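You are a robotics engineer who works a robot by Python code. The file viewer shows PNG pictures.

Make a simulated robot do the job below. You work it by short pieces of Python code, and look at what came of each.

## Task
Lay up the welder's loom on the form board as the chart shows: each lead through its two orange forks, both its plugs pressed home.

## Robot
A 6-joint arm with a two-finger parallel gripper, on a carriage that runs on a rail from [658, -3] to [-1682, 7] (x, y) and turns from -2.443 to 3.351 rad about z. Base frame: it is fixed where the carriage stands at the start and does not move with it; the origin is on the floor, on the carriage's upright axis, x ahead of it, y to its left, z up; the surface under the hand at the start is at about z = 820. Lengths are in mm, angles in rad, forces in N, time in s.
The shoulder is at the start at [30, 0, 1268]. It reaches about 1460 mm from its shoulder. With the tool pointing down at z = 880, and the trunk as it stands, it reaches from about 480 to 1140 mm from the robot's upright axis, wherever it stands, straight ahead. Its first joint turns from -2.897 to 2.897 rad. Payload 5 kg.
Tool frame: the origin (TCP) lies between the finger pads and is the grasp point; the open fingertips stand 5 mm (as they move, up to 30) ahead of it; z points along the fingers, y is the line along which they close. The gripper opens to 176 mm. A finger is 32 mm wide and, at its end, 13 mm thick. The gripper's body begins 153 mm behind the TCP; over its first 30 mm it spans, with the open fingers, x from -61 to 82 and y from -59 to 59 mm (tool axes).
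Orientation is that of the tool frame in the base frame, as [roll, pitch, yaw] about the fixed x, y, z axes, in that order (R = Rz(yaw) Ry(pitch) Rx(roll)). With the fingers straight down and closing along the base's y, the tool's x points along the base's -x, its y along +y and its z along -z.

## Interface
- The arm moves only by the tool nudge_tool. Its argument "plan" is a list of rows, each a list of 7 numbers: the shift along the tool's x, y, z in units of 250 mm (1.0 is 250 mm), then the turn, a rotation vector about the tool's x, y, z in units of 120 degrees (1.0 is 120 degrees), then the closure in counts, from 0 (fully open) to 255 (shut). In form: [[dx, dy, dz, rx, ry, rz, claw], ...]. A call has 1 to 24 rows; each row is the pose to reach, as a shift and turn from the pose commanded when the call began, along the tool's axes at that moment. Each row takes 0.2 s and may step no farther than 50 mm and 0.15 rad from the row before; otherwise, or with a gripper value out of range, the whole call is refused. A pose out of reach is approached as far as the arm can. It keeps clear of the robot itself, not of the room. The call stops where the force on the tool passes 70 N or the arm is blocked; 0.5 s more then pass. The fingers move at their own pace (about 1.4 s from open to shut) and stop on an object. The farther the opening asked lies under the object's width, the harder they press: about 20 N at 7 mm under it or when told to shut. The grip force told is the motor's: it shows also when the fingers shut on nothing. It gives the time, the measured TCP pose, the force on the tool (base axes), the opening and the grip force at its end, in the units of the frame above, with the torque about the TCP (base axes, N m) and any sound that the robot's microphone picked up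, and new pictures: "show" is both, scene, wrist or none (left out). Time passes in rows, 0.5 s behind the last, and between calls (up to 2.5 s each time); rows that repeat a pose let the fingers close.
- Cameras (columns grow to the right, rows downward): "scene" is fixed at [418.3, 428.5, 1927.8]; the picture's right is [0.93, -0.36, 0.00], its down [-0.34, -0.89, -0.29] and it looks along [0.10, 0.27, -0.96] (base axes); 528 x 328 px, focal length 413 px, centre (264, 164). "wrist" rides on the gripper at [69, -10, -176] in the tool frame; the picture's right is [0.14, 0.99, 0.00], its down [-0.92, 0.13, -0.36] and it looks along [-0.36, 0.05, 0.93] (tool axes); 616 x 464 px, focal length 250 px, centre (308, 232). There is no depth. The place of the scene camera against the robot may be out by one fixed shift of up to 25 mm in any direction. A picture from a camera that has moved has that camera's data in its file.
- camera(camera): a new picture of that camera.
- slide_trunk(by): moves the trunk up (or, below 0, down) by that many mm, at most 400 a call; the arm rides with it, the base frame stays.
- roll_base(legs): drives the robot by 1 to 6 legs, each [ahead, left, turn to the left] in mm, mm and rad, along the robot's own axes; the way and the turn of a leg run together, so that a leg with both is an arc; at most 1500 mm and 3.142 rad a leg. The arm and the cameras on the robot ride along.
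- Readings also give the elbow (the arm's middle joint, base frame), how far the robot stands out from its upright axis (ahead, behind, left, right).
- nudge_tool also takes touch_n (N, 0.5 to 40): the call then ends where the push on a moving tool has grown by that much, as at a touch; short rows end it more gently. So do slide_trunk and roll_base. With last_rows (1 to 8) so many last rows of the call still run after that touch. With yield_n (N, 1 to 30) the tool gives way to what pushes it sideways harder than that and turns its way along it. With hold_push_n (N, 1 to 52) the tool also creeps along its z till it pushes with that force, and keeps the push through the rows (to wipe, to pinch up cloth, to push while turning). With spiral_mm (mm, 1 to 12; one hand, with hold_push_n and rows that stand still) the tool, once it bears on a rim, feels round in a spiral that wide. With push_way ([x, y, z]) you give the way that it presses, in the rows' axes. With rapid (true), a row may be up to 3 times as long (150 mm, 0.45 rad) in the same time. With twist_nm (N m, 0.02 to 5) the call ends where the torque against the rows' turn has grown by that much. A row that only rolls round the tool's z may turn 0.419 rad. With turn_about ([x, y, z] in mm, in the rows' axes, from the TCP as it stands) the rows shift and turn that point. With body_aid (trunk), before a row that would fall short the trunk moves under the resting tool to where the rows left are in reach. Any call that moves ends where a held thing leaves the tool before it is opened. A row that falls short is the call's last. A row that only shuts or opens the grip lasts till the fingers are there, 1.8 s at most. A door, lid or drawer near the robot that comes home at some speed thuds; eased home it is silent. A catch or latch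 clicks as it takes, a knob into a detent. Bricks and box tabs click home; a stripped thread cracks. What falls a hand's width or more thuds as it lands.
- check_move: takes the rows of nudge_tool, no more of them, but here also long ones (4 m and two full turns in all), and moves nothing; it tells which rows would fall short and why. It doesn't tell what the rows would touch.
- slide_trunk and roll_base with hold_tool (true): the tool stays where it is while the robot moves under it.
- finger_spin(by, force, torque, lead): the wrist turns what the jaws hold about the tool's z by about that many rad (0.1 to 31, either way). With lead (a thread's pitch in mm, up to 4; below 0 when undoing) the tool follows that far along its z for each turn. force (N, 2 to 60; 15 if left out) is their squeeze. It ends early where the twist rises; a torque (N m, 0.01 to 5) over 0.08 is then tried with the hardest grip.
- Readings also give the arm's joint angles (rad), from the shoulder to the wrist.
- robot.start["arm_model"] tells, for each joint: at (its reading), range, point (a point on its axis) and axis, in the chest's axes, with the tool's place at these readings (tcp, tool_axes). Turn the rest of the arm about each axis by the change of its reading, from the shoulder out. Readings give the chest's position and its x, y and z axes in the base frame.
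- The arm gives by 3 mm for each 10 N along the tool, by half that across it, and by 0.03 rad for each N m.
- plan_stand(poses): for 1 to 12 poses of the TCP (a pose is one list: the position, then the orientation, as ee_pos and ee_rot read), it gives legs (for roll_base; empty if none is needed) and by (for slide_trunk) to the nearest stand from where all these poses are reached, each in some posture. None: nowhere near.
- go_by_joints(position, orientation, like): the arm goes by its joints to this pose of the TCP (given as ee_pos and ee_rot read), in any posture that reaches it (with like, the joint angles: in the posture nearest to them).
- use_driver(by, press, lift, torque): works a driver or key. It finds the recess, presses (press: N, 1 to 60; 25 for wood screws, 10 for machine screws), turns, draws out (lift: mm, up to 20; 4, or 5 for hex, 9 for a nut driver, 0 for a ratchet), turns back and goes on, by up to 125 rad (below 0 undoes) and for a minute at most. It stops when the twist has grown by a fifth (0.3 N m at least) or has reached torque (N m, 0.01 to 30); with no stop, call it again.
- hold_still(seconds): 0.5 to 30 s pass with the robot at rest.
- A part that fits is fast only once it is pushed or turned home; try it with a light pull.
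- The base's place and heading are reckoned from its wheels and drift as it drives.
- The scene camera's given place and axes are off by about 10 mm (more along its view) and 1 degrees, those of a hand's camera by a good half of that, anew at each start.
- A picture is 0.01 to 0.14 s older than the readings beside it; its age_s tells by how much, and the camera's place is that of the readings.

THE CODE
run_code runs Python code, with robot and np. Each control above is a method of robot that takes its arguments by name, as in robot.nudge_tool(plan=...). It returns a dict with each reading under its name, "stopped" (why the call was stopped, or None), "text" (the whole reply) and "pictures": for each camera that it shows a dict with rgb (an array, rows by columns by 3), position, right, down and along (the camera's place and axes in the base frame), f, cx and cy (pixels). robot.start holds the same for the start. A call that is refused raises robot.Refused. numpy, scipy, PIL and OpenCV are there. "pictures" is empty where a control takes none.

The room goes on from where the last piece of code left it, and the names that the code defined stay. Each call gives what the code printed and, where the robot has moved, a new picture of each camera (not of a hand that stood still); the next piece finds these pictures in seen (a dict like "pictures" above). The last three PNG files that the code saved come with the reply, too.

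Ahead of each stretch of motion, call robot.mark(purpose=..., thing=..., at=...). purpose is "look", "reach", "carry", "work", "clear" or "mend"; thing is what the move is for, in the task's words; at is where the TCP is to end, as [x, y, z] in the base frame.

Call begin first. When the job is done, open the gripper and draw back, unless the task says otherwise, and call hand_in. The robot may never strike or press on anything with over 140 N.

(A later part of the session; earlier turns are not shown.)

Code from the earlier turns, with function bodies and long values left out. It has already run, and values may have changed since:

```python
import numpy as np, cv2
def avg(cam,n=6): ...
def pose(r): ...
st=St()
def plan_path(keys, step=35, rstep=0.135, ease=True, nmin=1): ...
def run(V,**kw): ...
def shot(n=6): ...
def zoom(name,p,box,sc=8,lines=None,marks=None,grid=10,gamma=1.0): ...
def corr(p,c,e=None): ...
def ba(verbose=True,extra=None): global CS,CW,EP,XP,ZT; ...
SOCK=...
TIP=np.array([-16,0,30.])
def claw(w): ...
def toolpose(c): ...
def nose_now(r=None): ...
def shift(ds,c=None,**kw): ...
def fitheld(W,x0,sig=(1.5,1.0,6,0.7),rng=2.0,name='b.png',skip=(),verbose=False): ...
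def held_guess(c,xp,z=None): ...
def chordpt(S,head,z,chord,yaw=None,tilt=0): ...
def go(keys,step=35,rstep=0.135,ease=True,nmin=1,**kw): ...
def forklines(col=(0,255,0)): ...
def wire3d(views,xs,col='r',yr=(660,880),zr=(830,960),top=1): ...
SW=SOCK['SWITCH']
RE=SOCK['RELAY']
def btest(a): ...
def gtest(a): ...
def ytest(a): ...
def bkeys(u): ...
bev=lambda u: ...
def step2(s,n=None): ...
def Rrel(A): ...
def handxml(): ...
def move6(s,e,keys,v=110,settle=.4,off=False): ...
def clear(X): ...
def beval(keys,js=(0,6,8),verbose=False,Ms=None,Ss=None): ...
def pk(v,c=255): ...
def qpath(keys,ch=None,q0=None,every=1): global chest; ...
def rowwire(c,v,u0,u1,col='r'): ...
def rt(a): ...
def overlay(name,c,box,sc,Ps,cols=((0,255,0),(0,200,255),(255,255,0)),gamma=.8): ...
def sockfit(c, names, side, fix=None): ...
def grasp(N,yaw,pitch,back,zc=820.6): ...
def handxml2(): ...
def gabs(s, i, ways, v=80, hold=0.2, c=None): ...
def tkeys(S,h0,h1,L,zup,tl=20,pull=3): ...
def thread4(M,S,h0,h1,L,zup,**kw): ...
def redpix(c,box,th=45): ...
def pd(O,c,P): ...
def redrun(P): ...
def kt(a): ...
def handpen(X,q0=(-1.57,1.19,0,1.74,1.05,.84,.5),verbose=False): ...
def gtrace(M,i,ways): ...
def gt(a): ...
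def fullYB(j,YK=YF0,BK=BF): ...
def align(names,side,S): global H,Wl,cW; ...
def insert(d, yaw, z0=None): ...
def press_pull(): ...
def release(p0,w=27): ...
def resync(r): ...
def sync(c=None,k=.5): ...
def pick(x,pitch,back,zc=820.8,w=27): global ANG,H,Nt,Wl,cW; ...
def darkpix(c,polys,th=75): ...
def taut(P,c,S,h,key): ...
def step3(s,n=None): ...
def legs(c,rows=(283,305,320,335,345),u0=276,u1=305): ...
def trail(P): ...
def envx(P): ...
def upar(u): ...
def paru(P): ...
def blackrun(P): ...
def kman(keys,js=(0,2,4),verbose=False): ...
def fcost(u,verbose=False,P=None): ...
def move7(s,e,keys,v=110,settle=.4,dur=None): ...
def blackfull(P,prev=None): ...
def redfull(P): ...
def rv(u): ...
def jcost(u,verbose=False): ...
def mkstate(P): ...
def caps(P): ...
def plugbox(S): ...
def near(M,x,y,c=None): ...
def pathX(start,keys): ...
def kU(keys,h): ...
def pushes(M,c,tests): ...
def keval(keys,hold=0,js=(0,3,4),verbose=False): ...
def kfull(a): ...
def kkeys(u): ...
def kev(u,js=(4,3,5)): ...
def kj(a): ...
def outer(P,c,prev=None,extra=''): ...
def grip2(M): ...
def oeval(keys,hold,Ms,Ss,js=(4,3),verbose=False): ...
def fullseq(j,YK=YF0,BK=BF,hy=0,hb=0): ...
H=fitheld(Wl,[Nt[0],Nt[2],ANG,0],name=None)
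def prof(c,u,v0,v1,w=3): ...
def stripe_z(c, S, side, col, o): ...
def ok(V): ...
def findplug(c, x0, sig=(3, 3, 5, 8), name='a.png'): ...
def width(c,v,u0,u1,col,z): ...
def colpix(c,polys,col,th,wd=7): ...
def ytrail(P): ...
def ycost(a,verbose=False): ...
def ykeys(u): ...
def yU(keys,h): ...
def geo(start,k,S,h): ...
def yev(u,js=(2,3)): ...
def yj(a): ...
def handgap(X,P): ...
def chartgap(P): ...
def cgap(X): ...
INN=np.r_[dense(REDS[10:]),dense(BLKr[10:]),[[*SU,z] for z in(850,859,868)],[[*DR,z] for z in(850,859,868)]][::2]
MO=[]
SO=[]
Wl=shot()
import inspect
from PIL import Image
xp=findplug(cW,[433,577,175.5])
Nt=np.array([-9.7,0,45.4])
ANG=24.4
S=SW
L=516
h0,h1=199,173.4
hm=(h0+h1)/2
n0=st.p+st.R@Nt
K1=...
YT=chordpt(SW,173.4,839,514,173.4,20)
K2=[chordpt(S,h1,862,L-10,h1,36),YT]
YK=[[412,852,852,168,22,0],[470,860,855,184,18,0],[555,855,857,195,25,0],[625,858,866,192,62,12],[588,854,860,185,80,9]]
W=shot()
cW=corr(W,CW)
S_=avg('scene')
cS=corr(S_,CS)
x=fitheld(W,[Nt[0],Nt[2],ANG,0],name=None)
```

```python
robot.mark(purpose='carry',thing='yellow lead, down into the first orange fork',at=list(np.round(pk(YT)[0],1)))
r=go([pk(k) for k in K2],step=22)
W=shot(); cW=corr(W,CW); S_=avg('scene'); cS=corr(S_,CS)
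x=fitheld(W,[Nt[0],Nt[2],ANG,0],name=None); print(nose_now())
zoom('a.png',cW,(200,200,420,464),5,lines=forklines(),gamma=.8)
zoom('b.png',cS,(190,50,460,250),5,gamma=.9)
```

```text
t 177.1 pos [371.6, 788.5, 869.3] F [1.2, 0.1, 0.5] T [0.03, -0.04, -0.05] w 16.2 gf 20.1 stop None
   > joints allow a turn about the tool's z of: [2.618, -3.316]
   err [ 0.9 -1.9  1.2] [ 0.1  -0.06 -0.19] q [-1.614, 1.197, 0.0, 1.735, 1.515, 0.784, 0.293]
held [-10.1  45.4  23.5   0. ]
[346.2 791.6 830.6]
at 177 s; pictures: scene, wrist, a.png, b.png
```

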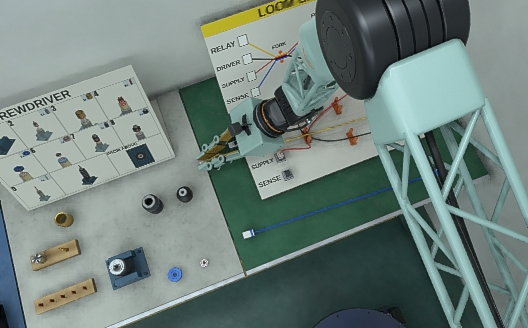

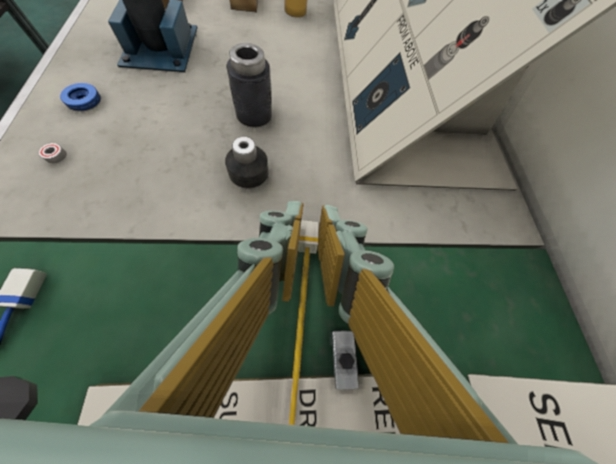

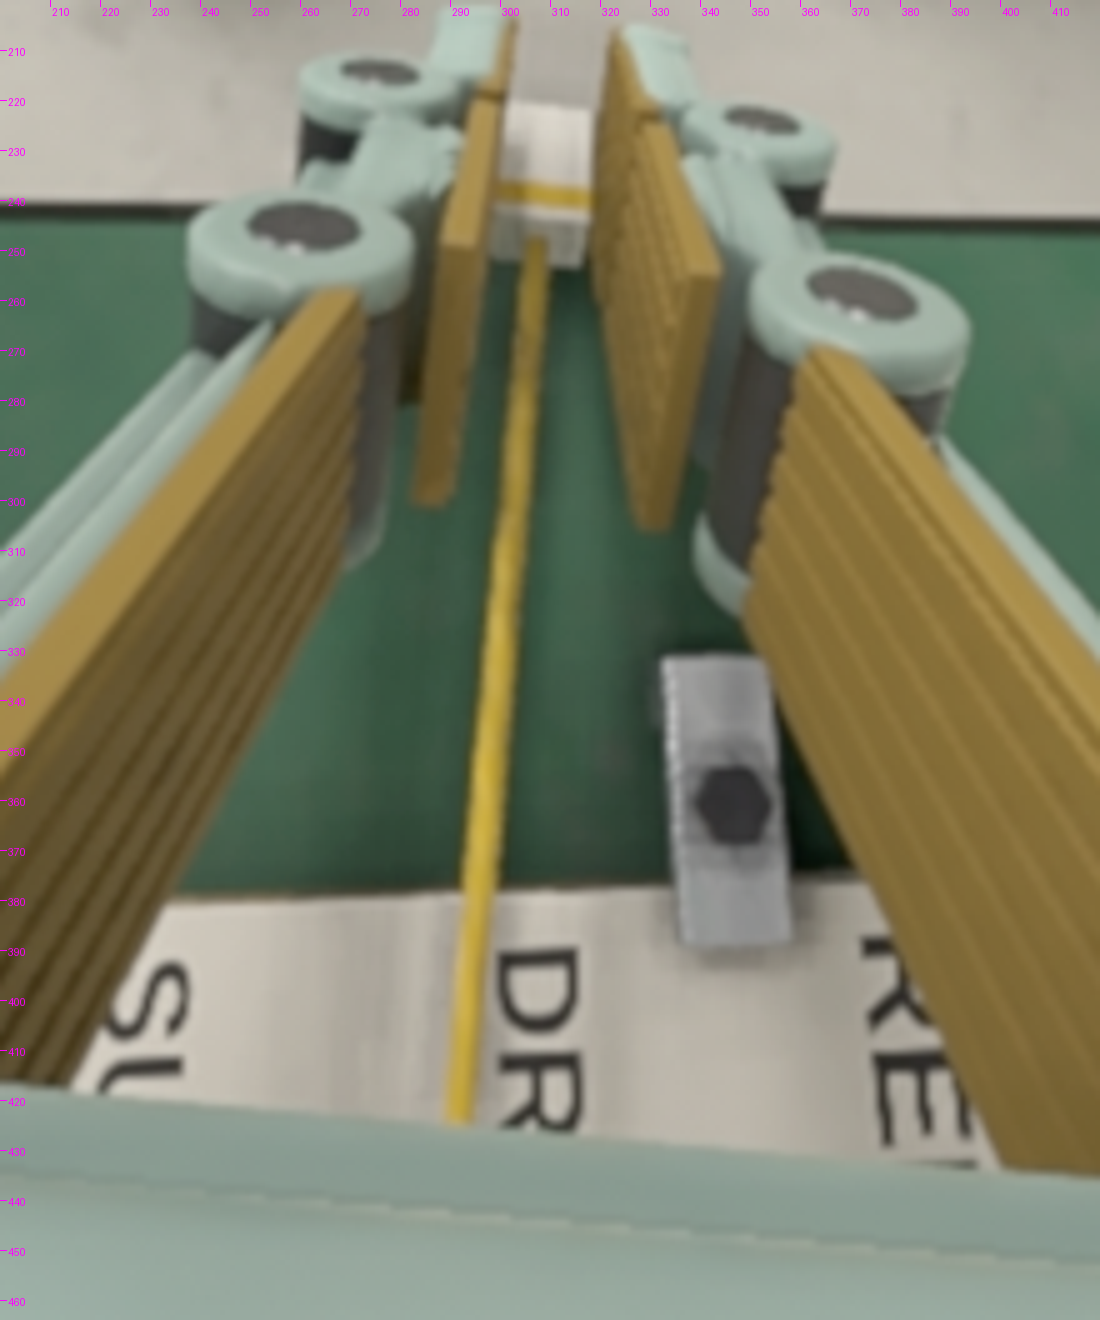

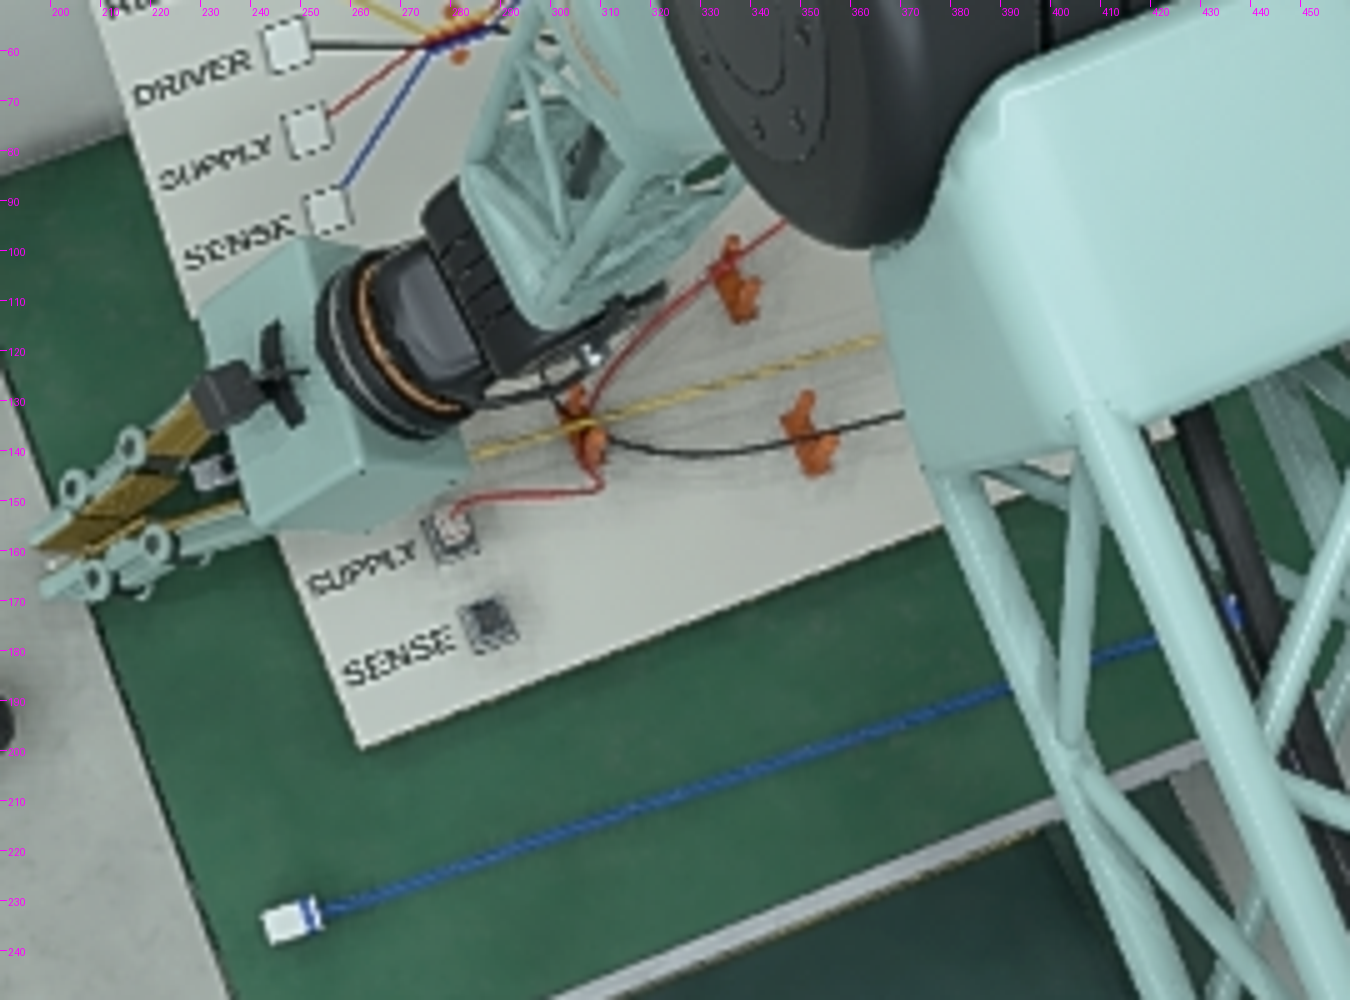

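```python
Nt=np.array([-10.0,0,45.4]); ANG=23.8
KK=YK+[[562.3,841,852,180,90]]
robot.mark(purpose='carry',thing="yellow lead's left plug, to the RELAY socket",at=list(np.round(pk(KK[-1])[0],1)))
r=go([pk(k) for k in KK],step=24)
d=align(['RELAY','DRIVER'],'L',SOCK['RELAY']) if False else None
W=shot(); cW=corr(W,CW); S_=avg('scene'); cS=corr(S_,CS); print(nose_now())
zoom('a.png',cW,(150,150,480,464),4,lines=forklines(),gamma=.8)
print(SOCK)
```

```text
t 181.7 pos [536.1, 840.2, 889.0] F [-0.8, 0.2, 0.3] T [0.03, -0.08, 0.04] w 16.2 gf 19.7 stop None
   > joints allow a turn about the tool's z of: [0.524, -5.236]
   err [ 1.3 -0.8 -0.5] [ 0.29 -0.21 -0.08] q [-1.85, 1.143, 0.0, 1.503, -0.641, 0.717, 2.379]
[563.7 840.4 851.6]
{'SHUNT': (881.6, 677.3), 'SWITCH': (881.6, 731.3), 'LAMP': (881.6, 785.1), 'FAN': (881.6, 839.3), 'SENSE': (561.4, 677.3), 'SUPPLY': (561.4, 731.5), 'DRIVER': (561.4, 785.7), 'RELAY': (561.4, 839.8)}
at 182 s; pictures: scene, wrist, a.png
```

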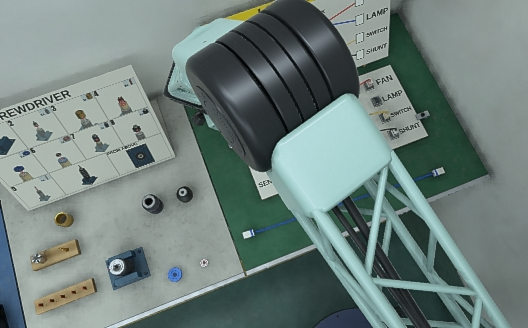

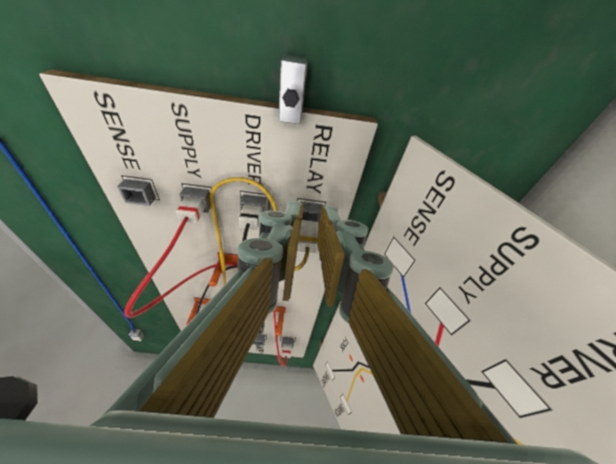

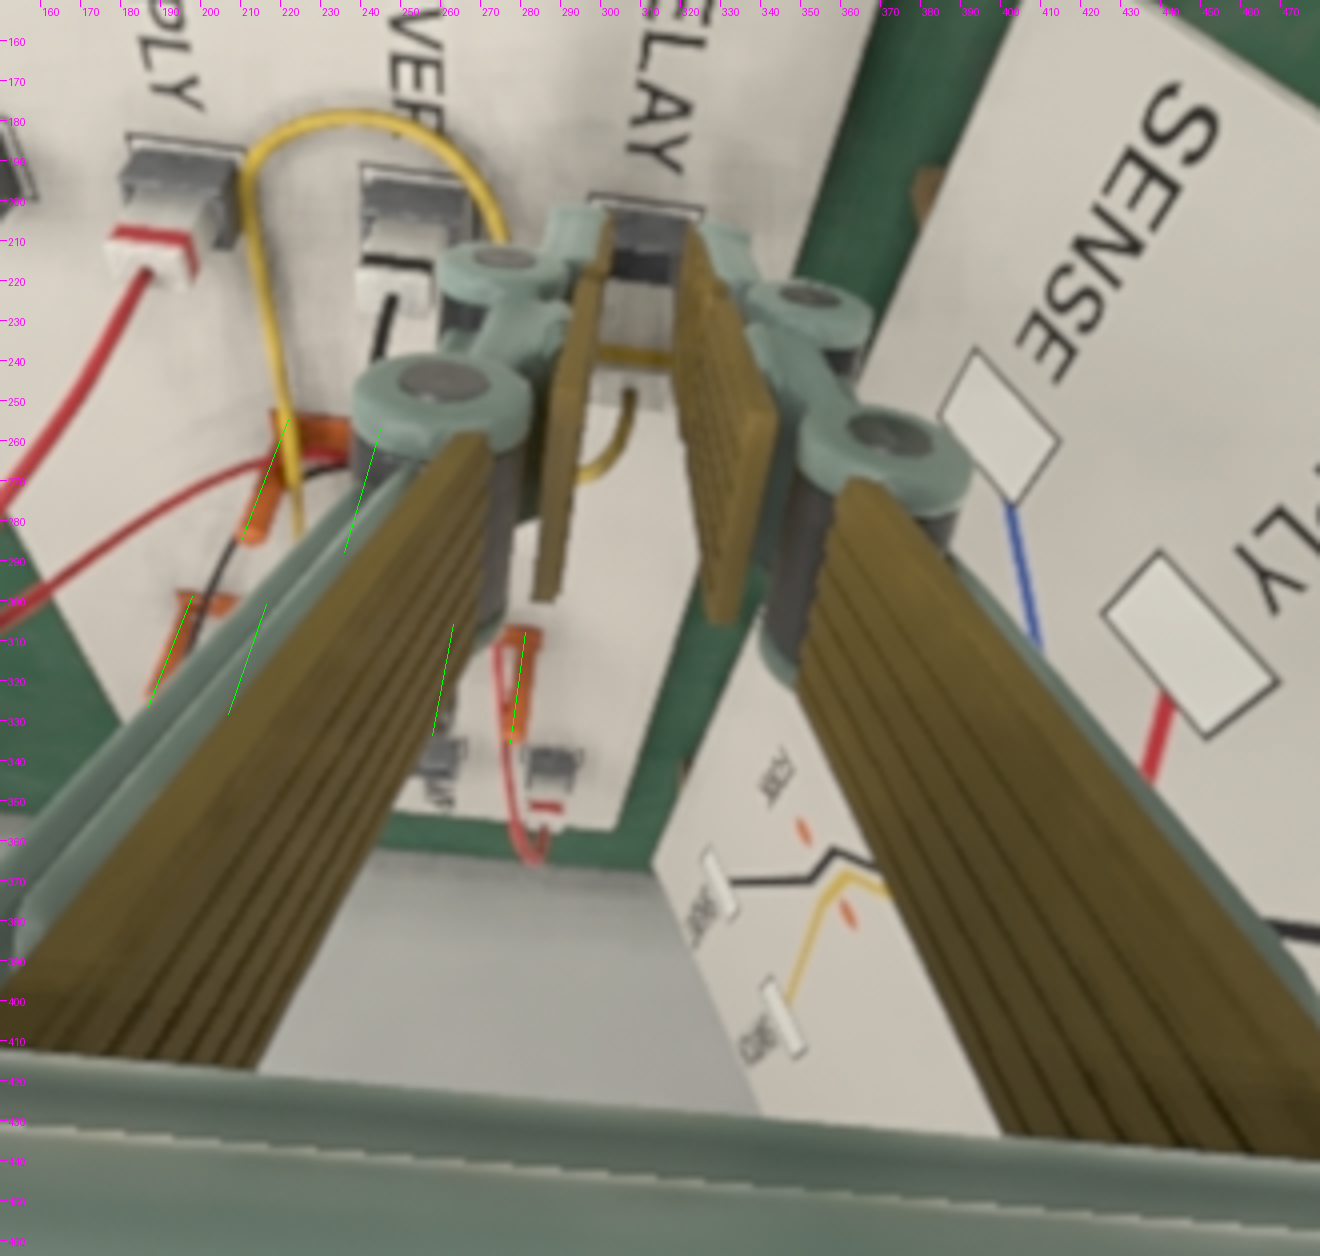

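```python
d=align(['RELAY','DRIVER','SUPPLY'],-1,SOCK['RELAY']); print(d,H)
print(sockfit(cW,['RELAY'],-1,fix=(11.7,13.6)))
p,R=toolpose(cW); Rp=R@Rrel(ANG).T; print(Rp.round(3))
```

```text
held [-9.9 46.1 23.9  0. ]
nose [564.  841.2 851.5] cmd [562.3 841.  852. ] sock (array([ 1.19,  1.14, 11.2 , 12.86]), np.float64(-9.6)) socket-nose [-1.4 -0.3]
[-1.41394025 -0.29444438] [-9.87694061 46.11903043 23.93881943  0.00000169]
(array([ 1.04,  1.47, 11.15, 13.26]), np.float64(-8.6))
[[ 0.006 -0.001 -1.   ]
 [ 0.003 -1.     0.001]
 [-1.    -0.003 -0.006]]
at 182 s; pictures: a.png
```

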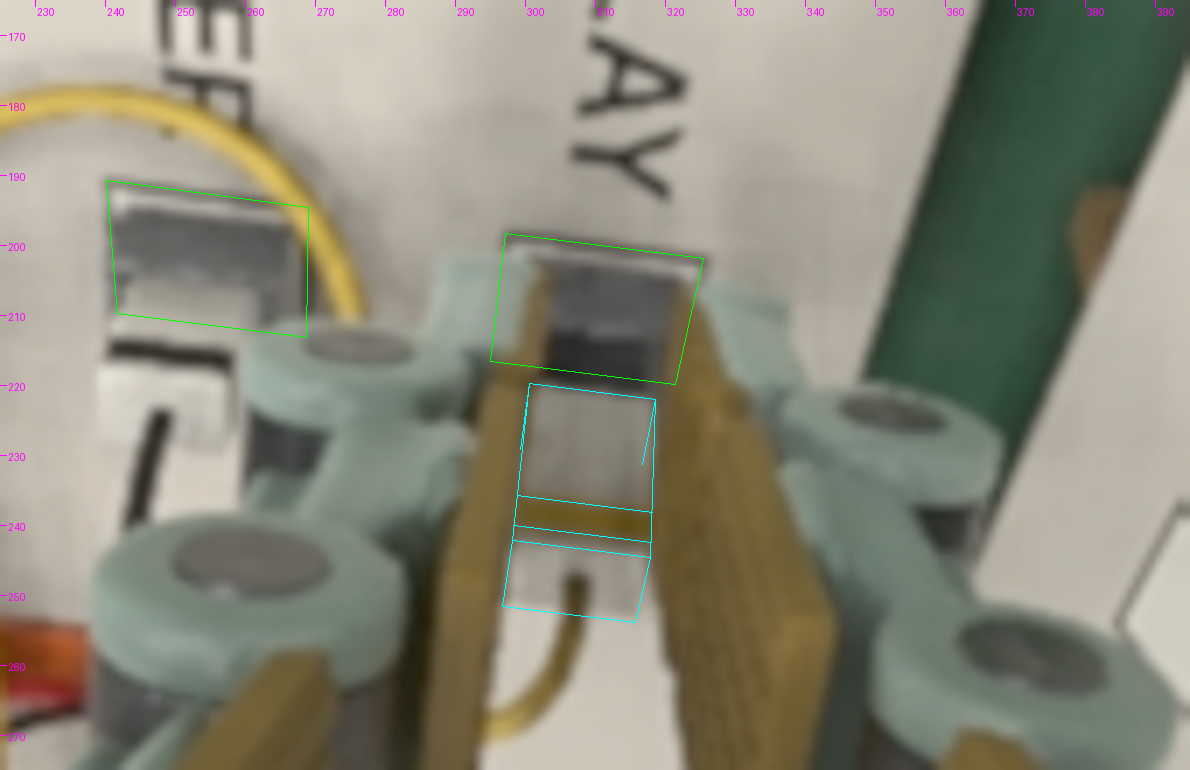

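```python
robot.mark(purpose='work',thing="yellow lead's left plug, into the RELAY socket",at=[535.0,840.8,871.0])
r,x,y,dz=insert(np.array([-0.8,-0.2]),180)
W=shot(); cW=corr(W,CW); H=fitheld(W,[Nt[0],Nt[2],ANG,0],name=None); p,R=toolpose(cW); print(p+R@Nt)
zoom('a.png',cW,(225,165,395,275),7,gamma=.8)
```

```text
t 183.2 pos [537.0, 840.3, 874.6] F [4.8, 0.1, 5.8] T [0.0, -0.3, 0.0] w 16.2 gf 20.2 stop None
   > joints allow a turn about the tool's z of: [0.524, -5.411]
   err [ 3.  -0.5  1.6] [ 0.13 -0.44 -0.32] q [-1.852, 1.166, 0.0, 1.487, -0.648, 0.717, 2.389]
   nose [564.8 840.2 837.3]
held [-12.4  45.4  14.4   0. ]
[564.82567708 841.15359343 837.45519784]
at 183 s; pictures: scene, wrist, a.png
```

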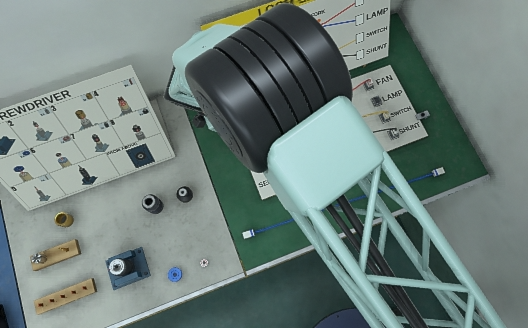

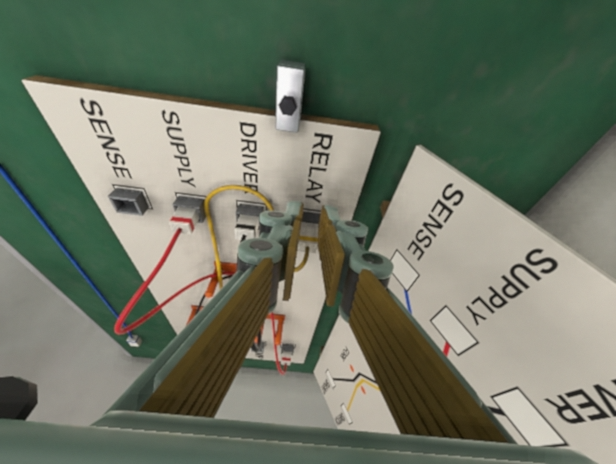

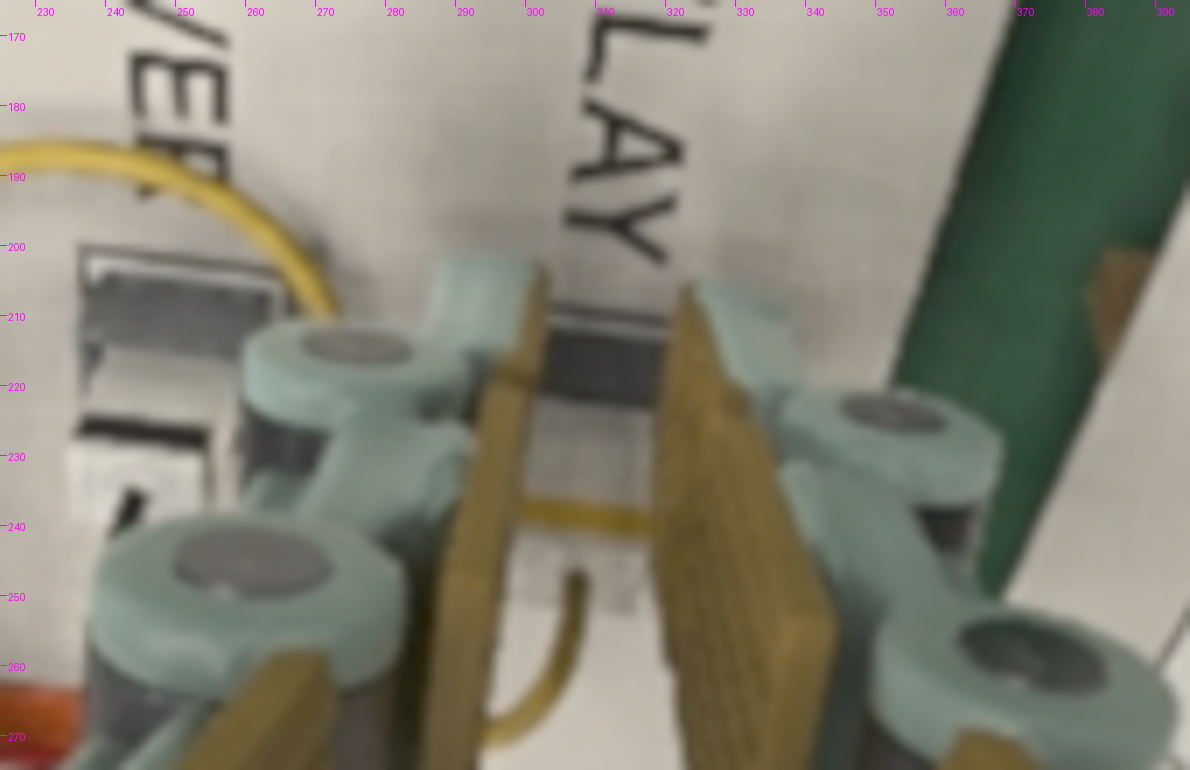

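```python
def side(ps,box,sc,name,gam=.6):
    ims=[]
    for p_ in ps:
        zoom('t.png',p_,box,sc,gamma=gam); ims.append(Image.open('t.png').copy())
    o=Image.new('RGB',(sum(i.width for i in ims),ims[0].height)); x=0
    for i in ims: o.paste(i,(x,0)); x+=i.width
    o.save(name)
W=shot(12); cW=corr(W,CW)
side([Wl,W],(290,195,330,262),16,'a.png')
import os; os.remove('t.png')
for nm,w_ in(('before',Wl),('now',W)):
    g=w_['rgb'].astype(float)
    print(nm,[int(g[v,310:315].mean()) for v in range(206,258)])
    print('  Y',[int((g[v,310:315,0]-g[v,310:315,2]).mean()) for v in range(230,248)])
print(robot.hold_still.__doc__)
print(st.last['text'])
```

```text
before [65, 64, 63, 64, 68, 77, 75, 52, 35, 35, 35, 33, 33, 34, 51, 84, 105, 109, 107, 108, 108, 107, 106, 104, 102, 101, 100, 97, 92, 88, 81, 67, 56, 52, 53, 62, 75, 96, 122, 128, 127, 128, 128, 128, 129, 131, 143, 165, 173, 174, 174, 175]
  Y [16, 16, 16, 16, 16, 19, 28, 45, 60, 66, 60, 44, 29, 20, 17, 17, 17, 17]
now [104, 103, 93, 64, 57, 80, 68, 42, 36, 37, 37, 37, 38, 39, 39, 36, 42, 63, 76, 78, 80, 85, 90, 94, 95, 95, 95, 95, 95, 95, 89, 75, 65, 62, 67, 79, 93, 107, 118, 120, 120, 122, 122, 121, 122, 123, 132, 149, 157, 158, 158, 159]
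  Y [15, 15, 15, 15, 15, 19, 31, 50, 68, 73, 64, 45, 28, 21, 19, 19, 20, 19]
None
time_s: 183.2
ee_pos: [537.0, 840.3, 874.6]
ee_rot: [3.139, 0.423, 3.135]
force: [4.8, 0.1, 5.8]
wrist_torque: [0.0, -0.3, 0.0]
width: 16.2
grip_force: 20.2
joint angles: [-1.852, 1.166, 0.0, 1.487, -0.648, 0.717, 2.389]
elbow: [469.9, 586.5, 1572.7]
joints allow a turn about the tool's z of: [0.524, -5.411]
trunk travel left (down, up): [-325.0, 25.0]
robot x, y, heading: [599.2, -5.1, -0.015]
stands out: [285.0, 2517.0, 912.0, 247.0]
chest position: [604.5, -2.4, 1357.9]
chest axes: [[0.9999, -0.0101, -0.0002], [0.0101, 0.9999, 0.0001], [0.0002, -0.0001, 1.0]]
at 183 s; pictures: a.png
```

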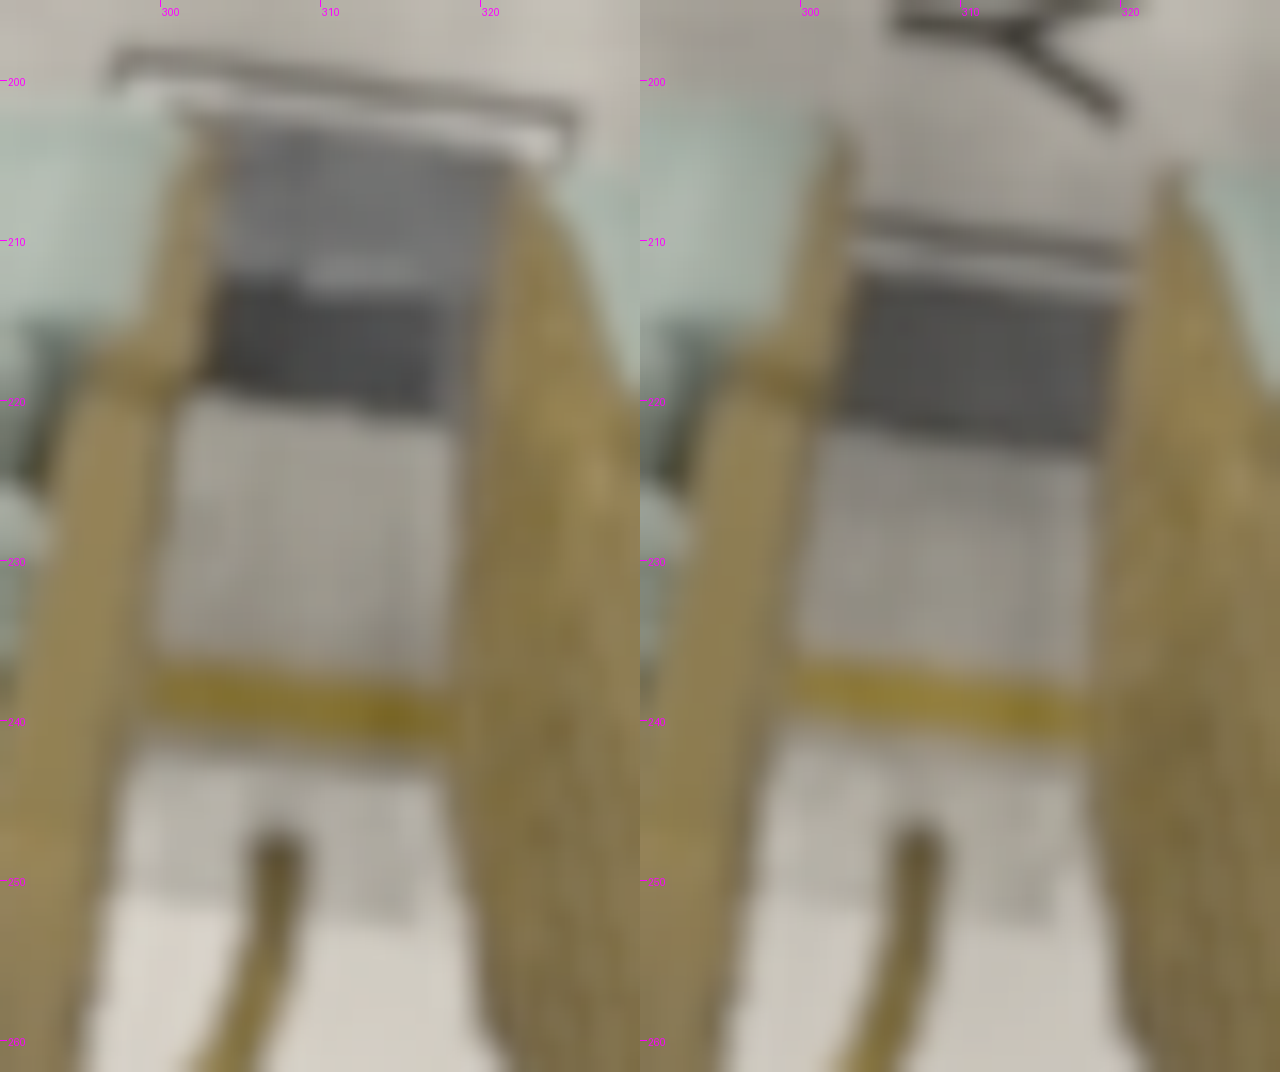

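```python
o=sockfit(cW,['RELAY','DRIVER','SUPPLY'],-1,fix=(11.7,13.6)); print(o); o1=sockfit(cW,['RELAY'],-1,fix=(11.7,13.6)); print(o1)
print('stripe z yellow',stripe_z(cW,SOCK['RELAY'],-1,'y',o1[0]),'black',stripe_z(cW,SOCK['DRIVER'],-1,'k',o[0]),'red',stripe_z(cW,SOCK['SUPPLY'],-1,'r',o[0]))
p,R=toolpose(cW); print(p, pose(st.last)[0], st.p)
zy=stripe_z(cW,SOCK['RELAY'],-1,'y',o1[0]); print('Nt from socket',R.T@(np.array([561.4+o1[0][0],839.8+o1[0][1],zy])-p))
```

```text
(array([ 2.11,  1.04, 10.96, 13.32]), np.float64(-9.4))
(array([ 2.14,  2.38, 11.31, 13.18]), np.float64(-4.2))
stripe z yellow 838.0 black 833.0 red 833.9
[536.97186579 841.19936155 874.67512667] [537.  840.3 874.6] [534.02944687 840.8        872.99042553]
Nt from socket [-9.05035177  1.0228037  44.37270928]
at 183 s; pictures: none, as the robot has not moved
```

```python
Nt=np.array([-9.1,0,44.4])
robot.mark(purpose='work',thing="yellow lead's left plug, pressed home in RELAY",at=[536.5,840.5,869.5])
r=shift([[1.6,0,-1],[1.9,0,-3.5],[1.9,0,-6],[1.9,0,-8.5],[1.9,0,-11],[1.9,0,-13]],touch_n=20); sn='snap' in r['text']; print(sn)
if sn:
    f=r['force'][2]; up=(max(f,0)+5.0)*.31; r=shift([[0,0,up/2],[0,0,up],[0,0,up]])
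W=shot(); cW=corr(W,CW); o=sockfit(cW,['RELAY','DRIVER','SUPPLY'],-1,fix=(11.7,13.6)); print(o)
print('stripe z yellow',stripe_z(cW,SOCK['RELAY'],-1,'y',o[0]),'black',stripe_z(cW,SOCK['DRIVER'],-1,'k',o[0]),'red',stripe_z(cW,SOCK['SUPPLY'],-1,'r',o[0]))
zoom('a.png',cW,(225,165,395,275),7,gamma=.7)
```

```text
t 184.6 pos [536.5, 840.2, 869.8] F [1.0, -1.3, 19.6] T [-0.03, -0.5, -0.01] w 16.2 gf 19.4 stop None
   > joints allow a turn about the tool's z of: [0.524, -5.411]
   > heard: snap
   err [ 0.6 -0.6  9.8] [ 0.19 -0.78 -0.18] q [-1.854, 1.176, 0.0, 1.482, -0.656, 0.719, 2.4]
   nose [563.2 840.2 833.2]
True
t 185.3 pos [537.0, 840.1, 870.2] F [2.1, 3.5, 0.8] T [0.12, 0.0, 0.07] w 16.2 gf 20.0 stop None
   > joints allow a turn about the tool's z of: [0.524, -5.411]
   err [ 1.1 -0.7  2.6] [ 0.24 -0.09 -0.16] q [-1.85, 1.169, 0.0, 1.492, -0.649, 0.702, 2.389]
   nose [563.3 840.2 833.3]
(array([ 2.57,  1.67, 10.96, 13.3 ]), np.float64(-9.4))
stripe z yellow 832.2 black 832.9 red 833.9
at 185 s; pictures: scene, wrist, a.png
```

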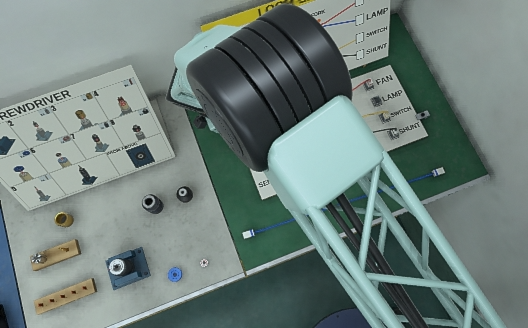

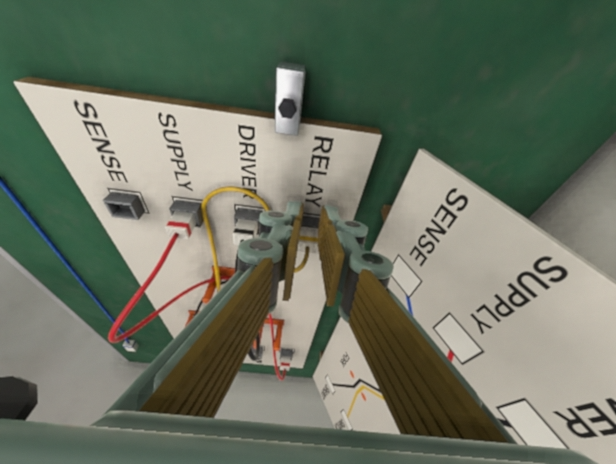

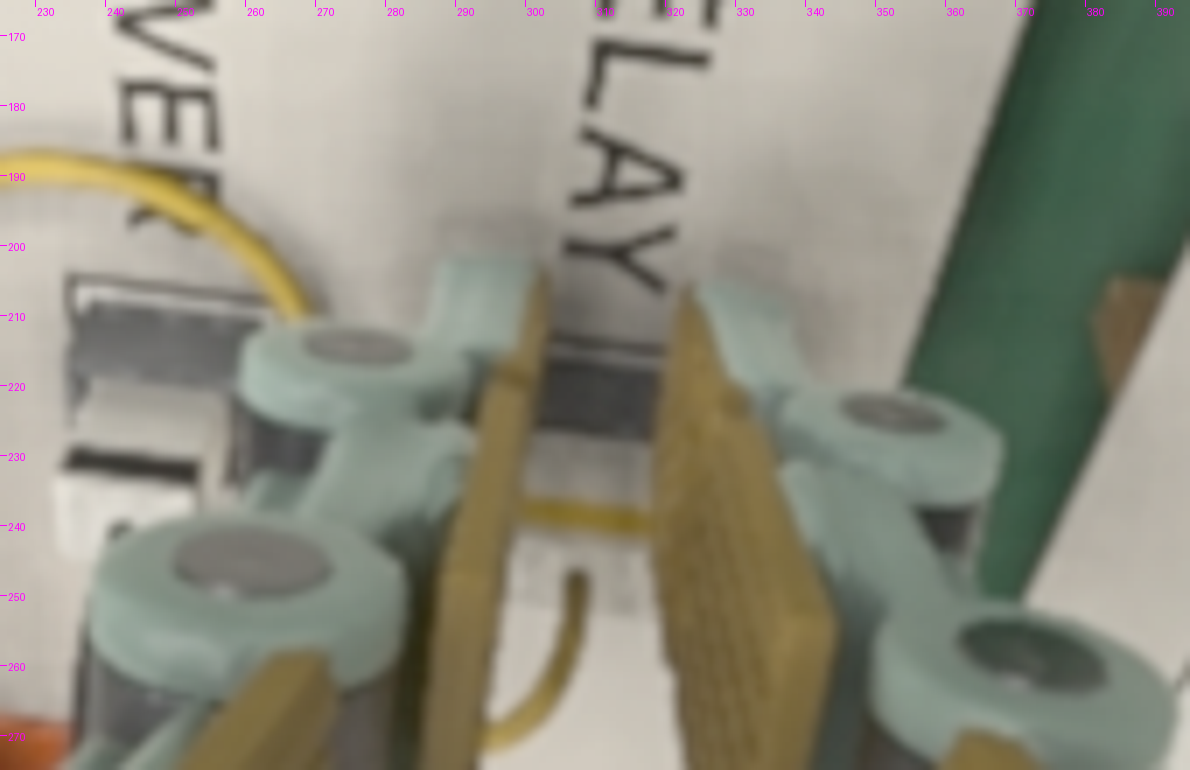

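```python
r=shift([[0.4,0.3,1.5],[0.4,0.3,3.0],[0.4,0.3,3.0]])
```

```text
t 186.0 pos [537.9, 840.2, 869.9] F [1.1, 3.4, -4.9] T [0.2, 0.14, 0.11] w 16.2 gf 19.4 stop None
   > joints allow a turn about the tool's z of: [0.524, -5.411]
   err [ 1.6 -0.9 -0.7] [ 0.29  0.37 -0.08] q [-1.847, 1.166, 0.0, 1.494, -0.644, 0.696, 2.384]
   nose [563.9 840.4 832.8]
at 186 s; pictures: scene, wrist
```

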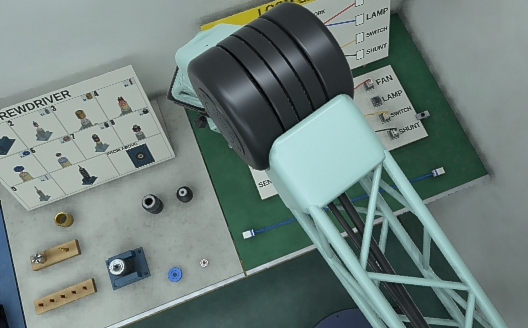

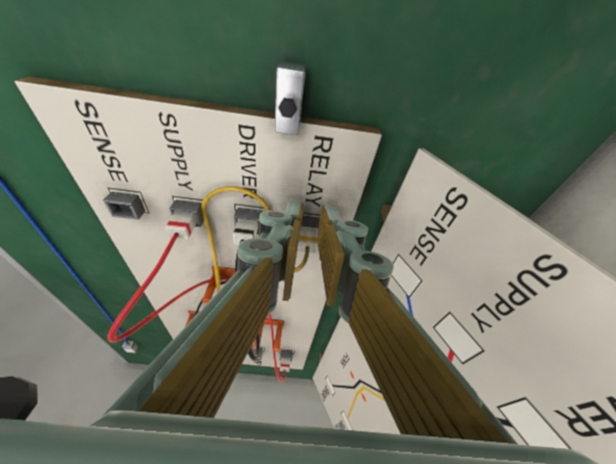

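```python
p0=np.array([537.0,841.3,869.0]); zt=st.R[:,2]
robot.mark(purpose='clear',thing="yellow lead's left plug",at=list(np.round(p0-75*zt+[0,0,8],1)))
r=release(p0,25)
keys=[(p0-35*zt,180,-23.8,claw(25)),(p0-75*zt+[0,0,10],180,-22,claw(26)),([560,820,1005],180,-14,claw(28)),([700,768,1012],181,0,claw(30)),([808,740,972],181,8,claw(30))]
V=plan_path(keys,step=38); print(len(V),ok(V))
r=run(V[:3])
robot.mark(purpose='reach',thing='yellow lead, by its wire near SWITCH',at=[828,738,918])
r=run(V[3:])
W=shot(); cW=corr(W,CW); S_=avg('scene',10); cS=corr(S_,CS)
zoom('a.png',cW,(150,130,480,420),4,lines=forklines(),gamma=.8)
zoom('b.png',cS,(240,60,420,200),7,gamma=.9)
```

```text
t 186.8 pos [537.1, 839.6, 871.4] F [-0.5, 0.6, 0.2] T [0.01, -0.03, 0.0] w 25.3 gf 0.1 stop None
   > joints allow a turn about the tool's z of: [0.524, -5.411]
   err [ 0.1 -1.7  2.4] [ 0.14 -0.15 -0.09] q [-1.848, 1.168, 0.0, 1.491, -0.648, 0.707, 2.384]
13 True
t 188.2 pos [508.0, 839.6, 954.1] F [0.7, -0.4, 0.0] T [-0.02, 0.0, -0.04] w 26.0 gf 0.0 stop None
   > joints allow a turn about the tool's z of: [0.698, -5.236]
   err [ 0.3 -1.3 -0.4] [ 0.14 -0.03 -0.04] q [-1.868, 1.058, 0.0, 1.52, -0.543, 0.749, 2.293]
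t 190.7 pos [806.2, 738.0, 971.9] F [0.5, -0.1, 0.5] T [0.03, 0.05, 0.0] w 30.1 gf 0.0 stop None
   > joints allow a turn about the tool's z of: [1.92, -4.014]
   err [-1.8 -2.  -0.1] [ 0.2   0.37 -0.19] q [-1.29, 0.922, 0.0, 1.81, 0.309, 0.471, 0.984]
at 191 s; pictures: scene, wrist, a.png, b.png
```

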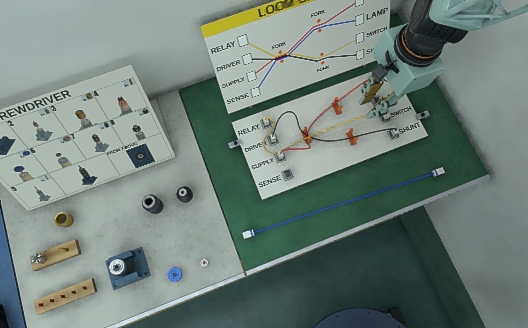

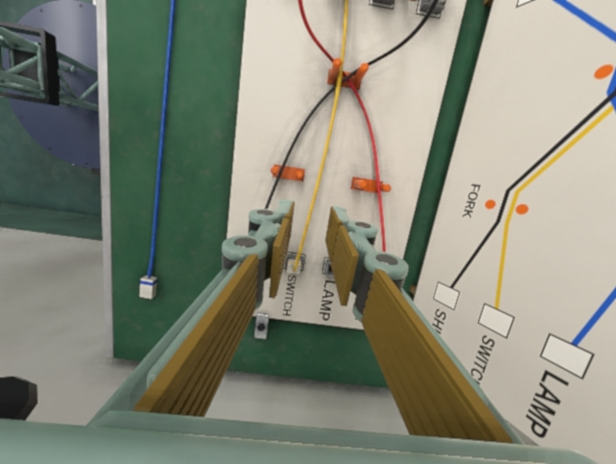

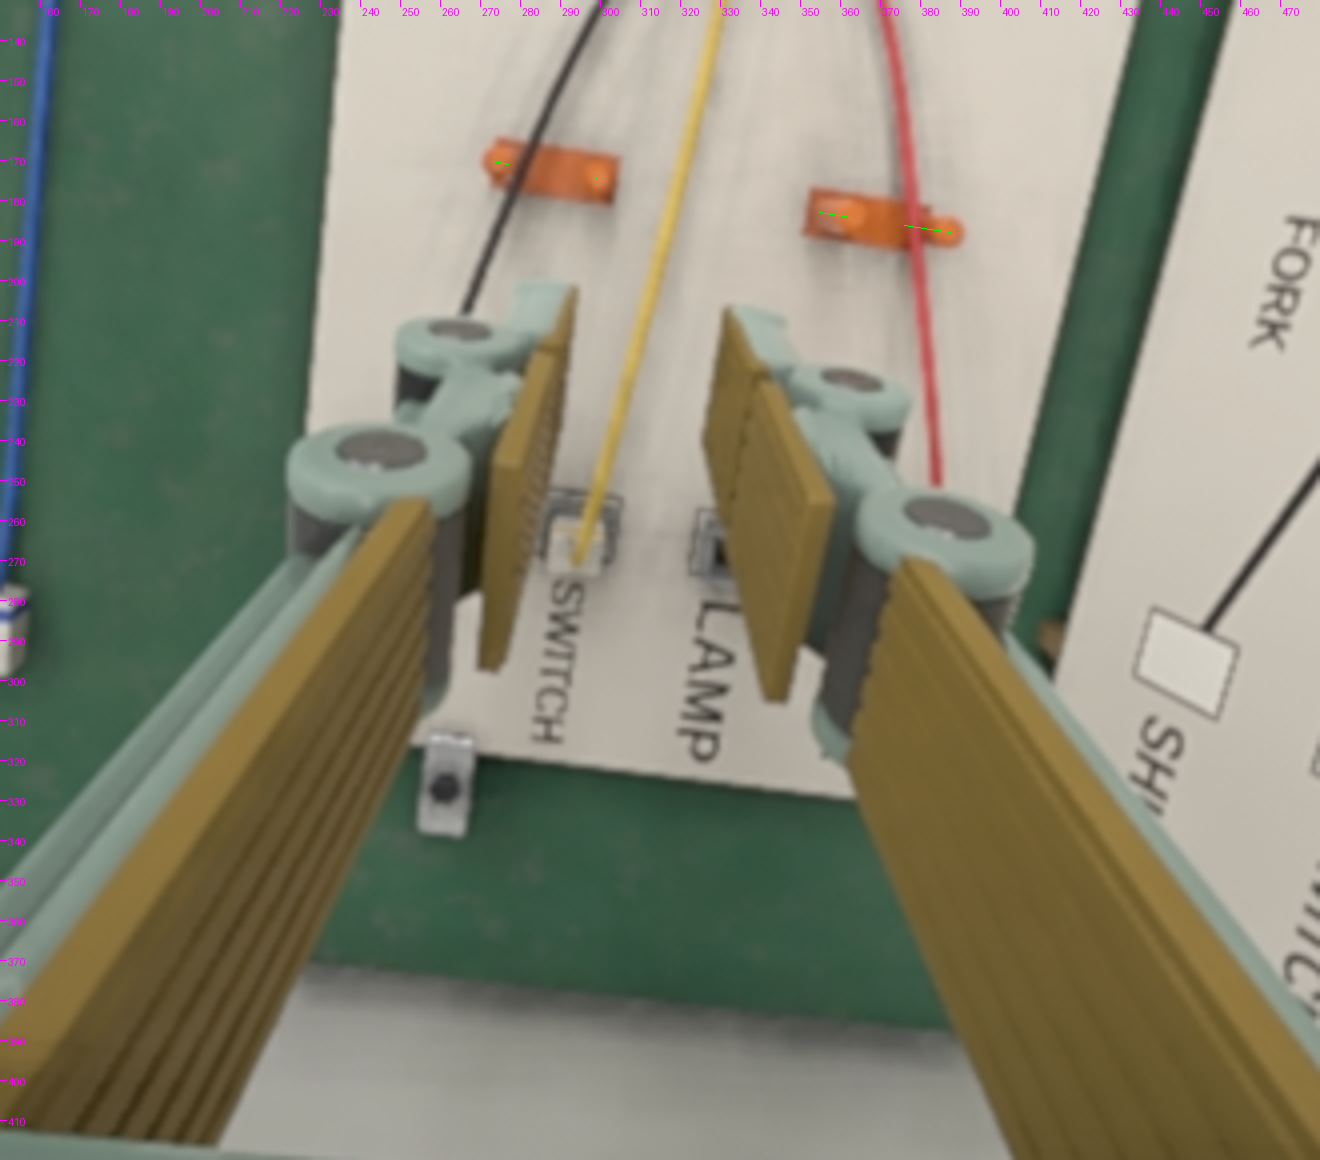

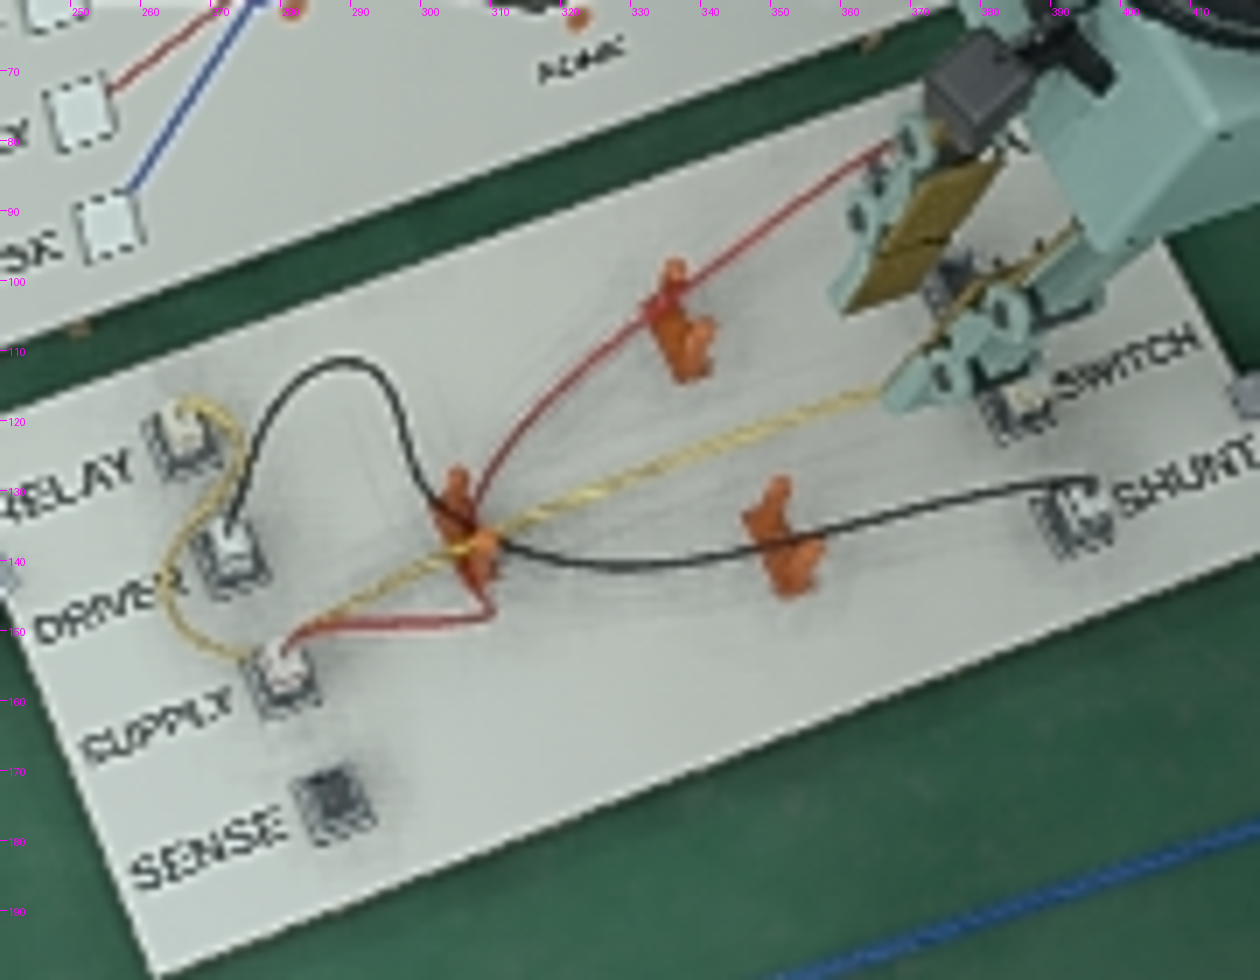

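```python
np.set_printoptions(suppress=True,linewidth=200)
VY=(cW,cS)
Yr=wire3d([cW,cS],np.arange(590,870,12),'y',yr=(715,770),zr=(830,920)); print(Yr)
zoom('a.png',cW,(290,0,470,130),7,lines=forklines(),gamma=.8)
for j in (3,4,0):
    M=MO[j]; M.restore(SO[j]); M.move(1,YK,v=120,settle=.6); M.move(1,[[*RE,850,180,90]],v=120,settle=2.); M.move(1,[[*RE,831,180,90]],dur=1,settle=3.)
    P=M.pts(); print(j,M.all()); print(np.round(P[:13]).T)
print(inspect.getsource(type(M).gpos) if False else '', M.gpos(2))
```

```text
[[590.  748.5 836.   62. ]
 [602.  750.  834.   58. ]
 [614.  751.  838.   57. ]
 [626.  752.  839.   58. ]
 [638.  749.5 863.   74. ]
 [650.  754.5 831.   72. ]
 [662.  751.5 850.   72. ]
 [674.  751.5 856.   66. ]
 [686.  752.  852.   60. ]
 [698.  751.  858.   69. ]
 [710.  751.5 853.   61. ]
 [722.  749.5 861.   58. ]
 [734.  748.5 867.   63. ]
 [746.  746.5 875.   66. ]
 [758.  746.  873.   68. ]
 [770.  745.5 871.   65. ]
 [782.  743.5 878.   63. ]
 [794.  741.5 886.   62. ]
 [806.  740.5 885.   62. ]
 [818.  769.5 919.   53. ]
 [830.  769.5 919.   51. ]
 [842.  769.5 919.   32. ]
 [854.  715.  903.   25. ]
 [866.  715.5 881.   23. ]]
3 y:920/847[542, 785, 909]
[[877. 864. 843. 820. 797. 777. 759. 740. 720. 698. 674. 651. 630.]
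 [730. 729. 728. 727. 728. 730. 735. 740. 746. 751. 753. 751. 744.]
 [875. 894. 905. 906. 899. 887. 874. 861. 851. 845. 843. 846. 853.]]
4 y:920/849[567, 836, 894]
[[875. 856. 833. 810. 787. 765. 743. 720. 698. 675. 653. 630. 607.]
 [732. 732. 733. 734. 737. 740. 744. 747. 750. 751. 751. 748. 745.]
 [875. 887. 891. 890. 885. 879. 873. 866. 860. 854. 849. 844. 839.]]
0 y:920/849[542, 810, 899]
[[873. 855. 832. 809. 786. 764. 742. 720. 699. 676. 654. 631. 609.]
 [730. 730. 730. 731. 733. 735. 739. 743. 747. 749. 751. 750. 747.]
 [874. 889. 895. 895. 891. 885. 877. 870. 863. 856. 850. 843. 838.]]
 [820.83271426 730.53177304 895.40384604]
at 191 s; pictures: a.png
```

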